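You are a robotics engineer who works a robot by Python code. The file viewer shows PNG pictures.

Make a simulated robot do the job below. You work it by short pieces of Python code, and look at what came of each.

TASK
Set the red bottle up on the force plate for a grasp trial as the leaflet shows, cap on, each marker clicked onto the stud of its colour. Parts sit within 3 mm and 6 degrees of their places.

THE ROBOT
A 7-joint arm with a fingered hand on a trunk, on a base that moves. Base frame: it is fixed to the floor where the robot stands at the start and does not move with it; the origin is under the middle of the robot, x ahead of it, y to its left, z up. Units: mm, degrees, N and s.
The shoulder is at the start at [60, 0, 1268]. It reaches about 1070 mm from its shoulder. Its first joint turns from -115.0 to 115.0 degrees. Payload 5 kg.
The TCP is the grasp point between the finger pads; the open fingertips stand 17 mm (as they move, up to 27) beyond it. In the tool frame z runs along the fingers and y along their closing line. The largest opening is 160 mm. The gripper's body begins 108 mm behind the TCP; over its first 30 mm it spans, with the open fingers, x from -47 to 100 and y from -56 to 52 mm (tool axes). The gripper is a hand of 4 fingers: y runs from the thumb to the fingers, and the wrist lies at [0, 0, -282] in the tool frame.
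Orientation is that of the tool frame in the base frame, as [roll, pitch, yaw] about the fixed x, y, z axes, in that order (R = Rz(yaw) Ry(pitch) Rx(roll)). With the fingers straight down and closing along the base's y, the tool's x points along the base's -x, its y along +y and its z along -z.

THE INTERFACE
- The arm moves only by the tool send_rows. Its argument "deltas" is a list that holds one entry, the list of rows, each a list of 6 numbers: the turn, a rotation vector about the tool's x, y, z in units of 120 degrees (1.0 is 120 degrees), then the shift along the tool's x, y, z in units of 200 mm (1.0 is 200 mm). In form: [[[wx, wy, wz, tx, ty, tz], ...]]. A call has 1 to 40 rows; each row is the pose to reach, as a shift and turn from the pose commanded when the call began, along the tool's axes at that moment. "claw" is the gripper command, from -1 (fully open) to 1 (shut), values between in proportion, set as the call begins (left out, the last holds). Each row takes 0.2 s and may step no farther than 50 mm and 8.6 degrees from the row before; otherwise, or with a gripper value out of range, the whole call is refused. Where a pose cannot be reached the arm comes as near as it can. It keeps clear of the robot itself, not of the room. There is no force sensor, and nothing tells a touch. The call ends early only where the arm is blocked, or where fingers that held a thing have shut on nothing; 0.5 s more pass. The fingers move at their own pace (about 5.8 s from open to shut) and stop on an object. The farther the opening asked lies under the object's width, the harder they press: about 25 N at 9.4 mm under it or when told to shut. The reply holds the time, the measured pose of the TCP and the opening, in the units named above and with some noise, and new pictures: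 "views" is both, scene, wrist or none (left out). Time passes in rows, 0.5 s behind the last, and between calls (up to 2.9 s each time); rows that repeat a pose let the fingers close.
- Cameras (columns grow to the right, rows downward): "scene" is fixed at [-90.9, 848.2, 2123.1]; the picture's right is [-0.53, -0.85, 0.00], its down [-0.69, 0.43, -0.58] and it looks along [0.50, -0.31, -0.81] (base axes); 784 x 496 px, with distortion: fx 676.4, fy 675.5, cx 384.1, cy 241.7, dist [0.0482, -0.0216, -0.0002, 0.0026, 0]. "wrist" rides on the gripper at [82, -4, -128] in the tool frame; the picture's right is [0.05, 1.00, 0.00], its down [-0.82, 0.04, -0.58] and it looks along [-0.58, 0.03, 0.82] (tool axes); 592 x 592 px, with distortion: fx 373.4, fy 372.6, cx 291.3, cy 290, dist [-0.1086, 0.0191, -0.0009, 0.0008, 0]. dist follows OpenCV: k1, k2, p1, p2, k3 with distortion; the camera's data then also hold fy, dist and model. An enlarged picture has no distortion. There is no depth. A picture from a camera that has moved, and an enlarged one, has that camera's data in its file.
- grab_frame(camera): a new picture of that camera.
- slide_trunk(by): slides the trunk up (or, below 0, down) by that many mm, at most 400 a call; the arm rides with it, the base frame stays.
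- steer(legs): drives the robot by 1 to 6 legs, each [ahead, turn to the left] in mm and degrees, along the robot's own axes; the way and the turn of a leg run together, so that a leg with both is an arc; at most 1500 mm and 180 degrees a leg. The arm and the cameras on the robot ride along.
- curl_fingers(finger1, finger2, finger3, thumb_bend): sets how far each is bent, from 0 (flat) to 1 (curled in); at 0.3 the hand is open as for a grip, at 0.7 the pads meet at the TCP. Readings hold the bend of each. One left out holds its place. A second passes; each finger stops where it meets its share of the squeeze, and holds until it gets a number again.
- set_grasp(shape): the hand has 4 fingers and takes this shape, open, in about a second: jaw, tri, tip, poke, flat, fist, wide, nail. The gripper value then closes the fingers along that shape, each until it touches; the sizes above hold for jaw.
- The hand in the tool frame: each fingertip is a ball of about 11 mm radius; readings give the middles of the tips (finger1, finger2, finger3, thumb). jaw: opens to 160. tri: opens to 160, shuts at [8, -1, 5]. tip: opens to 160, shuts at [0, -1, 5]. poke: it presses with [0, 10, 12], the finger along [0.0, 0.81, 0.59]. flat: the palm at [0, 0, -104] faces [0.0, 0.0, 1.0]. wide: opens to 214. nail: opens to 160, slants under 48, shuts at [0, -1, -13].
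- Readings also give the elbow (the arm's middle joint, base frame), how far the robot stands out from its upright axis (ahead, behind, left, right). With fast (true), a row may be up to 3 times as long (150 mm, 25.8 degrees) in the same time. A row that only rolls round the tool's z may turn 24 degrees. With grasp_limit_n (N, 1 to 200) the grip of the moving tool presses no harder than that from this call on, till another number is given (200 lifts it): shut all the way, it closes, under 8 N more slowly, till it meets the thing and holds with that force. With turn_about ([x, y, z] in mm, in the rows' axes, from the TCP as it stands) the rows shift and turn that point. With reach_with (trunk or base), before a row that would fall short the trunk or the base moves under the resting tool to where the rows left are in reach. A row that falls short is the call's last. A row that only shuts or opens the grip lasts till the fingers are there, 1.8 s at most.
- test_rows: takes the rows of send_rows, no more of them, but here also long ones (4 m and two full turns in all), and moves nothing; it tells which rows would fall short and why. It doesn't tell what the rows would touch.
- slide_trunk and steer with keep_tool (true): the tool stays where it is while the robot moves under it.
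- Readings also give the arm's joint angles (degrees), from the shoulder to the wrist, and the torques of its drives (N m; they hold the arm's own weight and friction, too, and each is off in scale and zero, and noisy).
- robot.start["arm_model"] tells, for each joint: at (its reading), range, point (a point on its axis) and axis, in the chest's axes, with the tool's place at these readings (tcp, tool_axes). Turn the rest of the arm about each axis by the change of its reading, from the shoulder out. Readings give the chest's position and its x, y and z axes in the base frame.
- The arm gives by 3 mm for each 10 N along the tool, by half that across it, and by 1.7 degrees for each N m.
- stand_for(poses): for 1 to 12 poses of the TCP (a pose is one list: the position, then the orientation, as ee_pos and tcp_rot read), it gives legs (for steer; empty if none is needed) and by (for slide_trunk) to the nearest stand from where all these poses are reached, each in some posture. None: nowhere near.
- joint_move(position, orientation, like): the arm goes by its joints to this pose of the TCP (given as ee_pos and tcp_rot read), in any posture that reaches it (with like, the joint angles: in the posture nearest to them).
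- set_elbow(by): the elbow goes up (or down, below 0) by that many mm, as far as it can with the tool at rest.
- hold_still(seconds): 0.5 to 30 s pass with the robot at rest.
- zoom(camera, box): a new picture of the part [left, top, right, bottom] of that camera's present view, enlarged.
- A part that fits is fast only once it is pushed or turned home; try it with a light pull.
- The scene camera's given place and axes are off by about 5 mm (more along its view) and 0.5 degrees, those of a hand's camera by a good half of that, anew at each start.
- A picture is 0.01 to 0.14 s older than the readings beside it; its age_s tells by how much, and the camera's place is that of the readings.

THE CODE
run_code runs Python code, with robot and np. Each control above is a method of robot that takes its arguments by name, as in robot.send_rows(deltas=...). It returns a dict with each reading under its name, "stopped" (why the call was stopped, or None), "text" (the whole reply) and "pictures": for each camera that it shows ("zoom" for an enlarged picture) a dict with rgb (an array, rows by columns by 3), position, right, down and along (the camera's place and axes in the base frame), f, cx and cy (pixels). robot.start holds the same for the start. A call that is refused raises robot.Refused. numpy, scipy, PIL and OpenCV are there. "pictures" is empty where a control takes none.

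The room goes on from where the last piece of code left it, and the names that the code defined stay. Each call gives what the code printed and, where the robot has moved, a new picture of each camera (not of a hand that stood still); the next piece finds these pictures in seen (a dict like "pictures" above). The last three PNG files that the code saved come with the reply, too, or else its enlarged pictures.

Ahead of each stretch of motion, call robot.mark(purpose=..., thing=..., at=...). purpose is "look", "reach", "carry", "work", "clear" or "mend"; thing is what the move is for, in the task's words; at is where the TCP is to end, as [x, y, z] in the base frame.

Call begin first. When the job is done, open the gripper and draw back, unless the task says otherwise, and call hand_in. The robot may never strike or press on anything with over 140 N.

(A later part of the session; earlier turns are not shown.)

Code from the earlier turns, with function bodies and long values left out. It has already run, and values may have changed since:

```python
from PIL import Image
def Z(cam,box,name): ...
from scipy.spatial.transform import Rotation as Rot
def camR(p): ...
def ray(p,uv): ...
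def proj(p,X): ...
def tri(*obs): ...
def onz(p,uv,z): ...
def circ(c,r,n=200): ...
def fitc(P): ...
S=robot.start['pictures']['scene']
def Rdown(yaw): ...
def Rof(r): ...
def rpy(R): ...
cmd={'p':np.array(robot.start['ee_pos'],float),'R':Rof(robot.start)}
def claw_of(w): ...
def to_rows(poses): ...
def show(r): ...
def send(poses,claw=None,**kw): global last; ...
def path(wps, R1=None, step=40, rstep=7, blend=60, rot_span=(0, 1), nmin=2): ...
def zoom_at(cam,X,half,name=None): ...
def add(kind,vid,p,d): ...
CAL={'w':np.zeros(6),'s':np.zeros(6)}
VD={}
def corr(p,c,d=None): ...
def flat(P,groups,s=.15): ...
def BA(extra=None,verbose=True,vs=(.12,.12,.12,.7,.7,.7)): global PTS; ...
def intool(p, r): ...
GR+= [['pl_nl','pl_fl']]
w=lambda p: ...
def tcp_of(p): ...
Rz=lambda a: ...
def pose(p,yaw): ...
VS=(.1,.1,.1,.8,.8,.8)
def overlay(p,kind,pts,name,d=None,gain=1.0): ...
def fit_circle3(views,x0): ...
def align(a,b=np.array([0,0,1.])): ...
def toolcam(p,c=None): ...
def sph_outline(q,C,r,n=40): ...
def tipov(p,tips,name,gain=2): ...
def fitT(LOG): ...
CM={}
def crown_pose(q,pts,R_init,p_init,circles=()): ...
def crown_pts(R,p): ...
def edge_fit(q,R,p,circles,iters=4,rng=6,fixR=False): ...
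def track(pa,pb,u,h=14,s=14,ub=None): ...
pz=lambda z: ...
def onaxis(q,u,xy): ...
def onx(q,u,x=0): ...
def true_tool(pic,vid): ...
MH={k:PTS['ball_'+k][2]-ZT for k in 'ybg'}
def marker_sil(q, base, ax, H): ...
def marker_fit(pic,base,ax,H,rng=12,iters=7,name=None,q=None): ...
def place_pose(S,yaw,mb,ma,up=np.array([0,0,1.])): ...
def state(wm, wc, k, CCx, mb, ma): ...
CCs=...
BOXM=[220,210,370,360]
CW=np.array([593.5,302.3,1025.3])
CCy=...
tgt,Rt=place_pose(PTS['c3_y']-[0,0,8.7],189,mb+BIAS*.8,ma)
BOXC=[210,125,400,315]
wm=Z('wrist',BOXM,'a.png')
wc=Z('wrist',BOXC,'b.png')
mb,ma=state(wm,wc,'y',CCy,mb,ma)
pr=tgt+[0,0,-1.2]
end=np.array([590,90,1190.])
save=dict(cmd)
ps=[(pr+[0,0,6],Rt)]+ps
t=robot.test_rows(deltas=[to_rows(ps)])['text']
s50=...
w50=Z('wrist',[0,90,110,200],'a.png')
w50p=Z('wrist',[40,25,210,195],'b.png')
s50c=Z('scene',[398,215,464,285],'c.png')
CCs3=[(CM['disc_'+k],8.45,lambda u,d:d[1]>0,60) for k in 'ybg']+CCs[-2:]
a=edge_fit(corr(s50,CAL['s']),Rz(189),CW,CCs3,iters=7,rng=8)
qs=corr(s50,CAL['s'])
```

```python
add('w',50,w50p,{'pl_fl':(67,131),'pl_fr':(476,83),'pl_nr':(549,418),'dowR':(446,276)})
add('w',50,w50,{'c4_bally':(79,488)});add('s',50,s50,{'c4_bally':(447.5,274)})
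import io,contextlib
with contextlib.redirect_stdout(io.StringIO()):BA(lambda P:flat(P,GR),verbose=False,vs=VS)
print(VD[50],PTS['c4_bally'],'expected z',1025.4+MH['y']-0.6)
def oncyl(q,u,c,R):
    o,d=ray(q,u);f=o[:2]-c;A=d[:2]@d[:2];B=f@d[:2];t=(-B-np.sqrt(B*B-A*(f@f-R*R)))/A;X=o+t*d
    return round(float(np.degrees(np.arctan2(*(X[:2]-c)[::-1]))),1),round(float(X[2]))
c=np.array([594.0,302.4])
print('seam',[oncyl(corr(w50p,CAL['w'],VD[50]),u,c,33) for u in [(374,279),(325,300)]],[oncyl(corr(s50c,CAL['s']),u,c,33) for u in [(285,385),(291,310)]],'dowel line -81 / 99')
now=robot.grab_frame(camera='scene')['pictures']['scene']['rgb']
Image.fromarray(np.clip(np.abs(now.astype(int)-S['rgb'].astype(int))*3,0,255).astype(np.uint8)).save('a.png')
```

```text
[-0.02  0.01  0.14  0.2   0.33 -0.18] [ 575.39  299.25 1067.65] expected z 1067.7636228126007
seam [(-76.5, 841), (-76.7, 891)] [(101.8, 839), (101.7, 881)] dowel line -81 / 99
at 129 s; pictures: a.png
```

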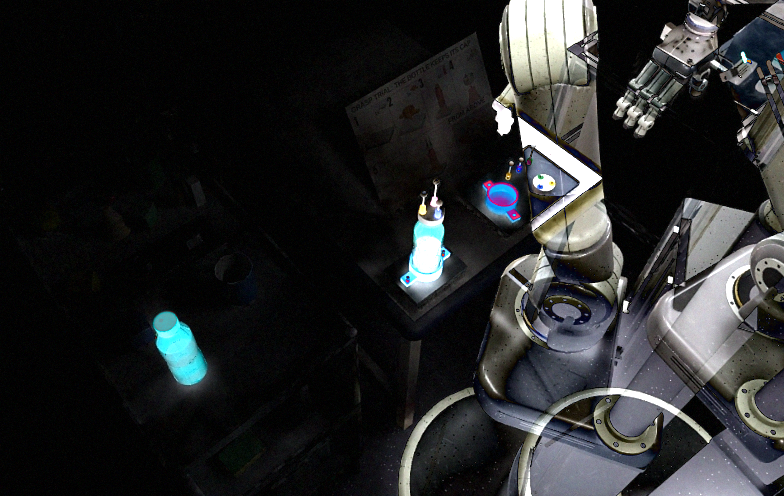

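Request:
hand_in()

```text
Handed in.
```

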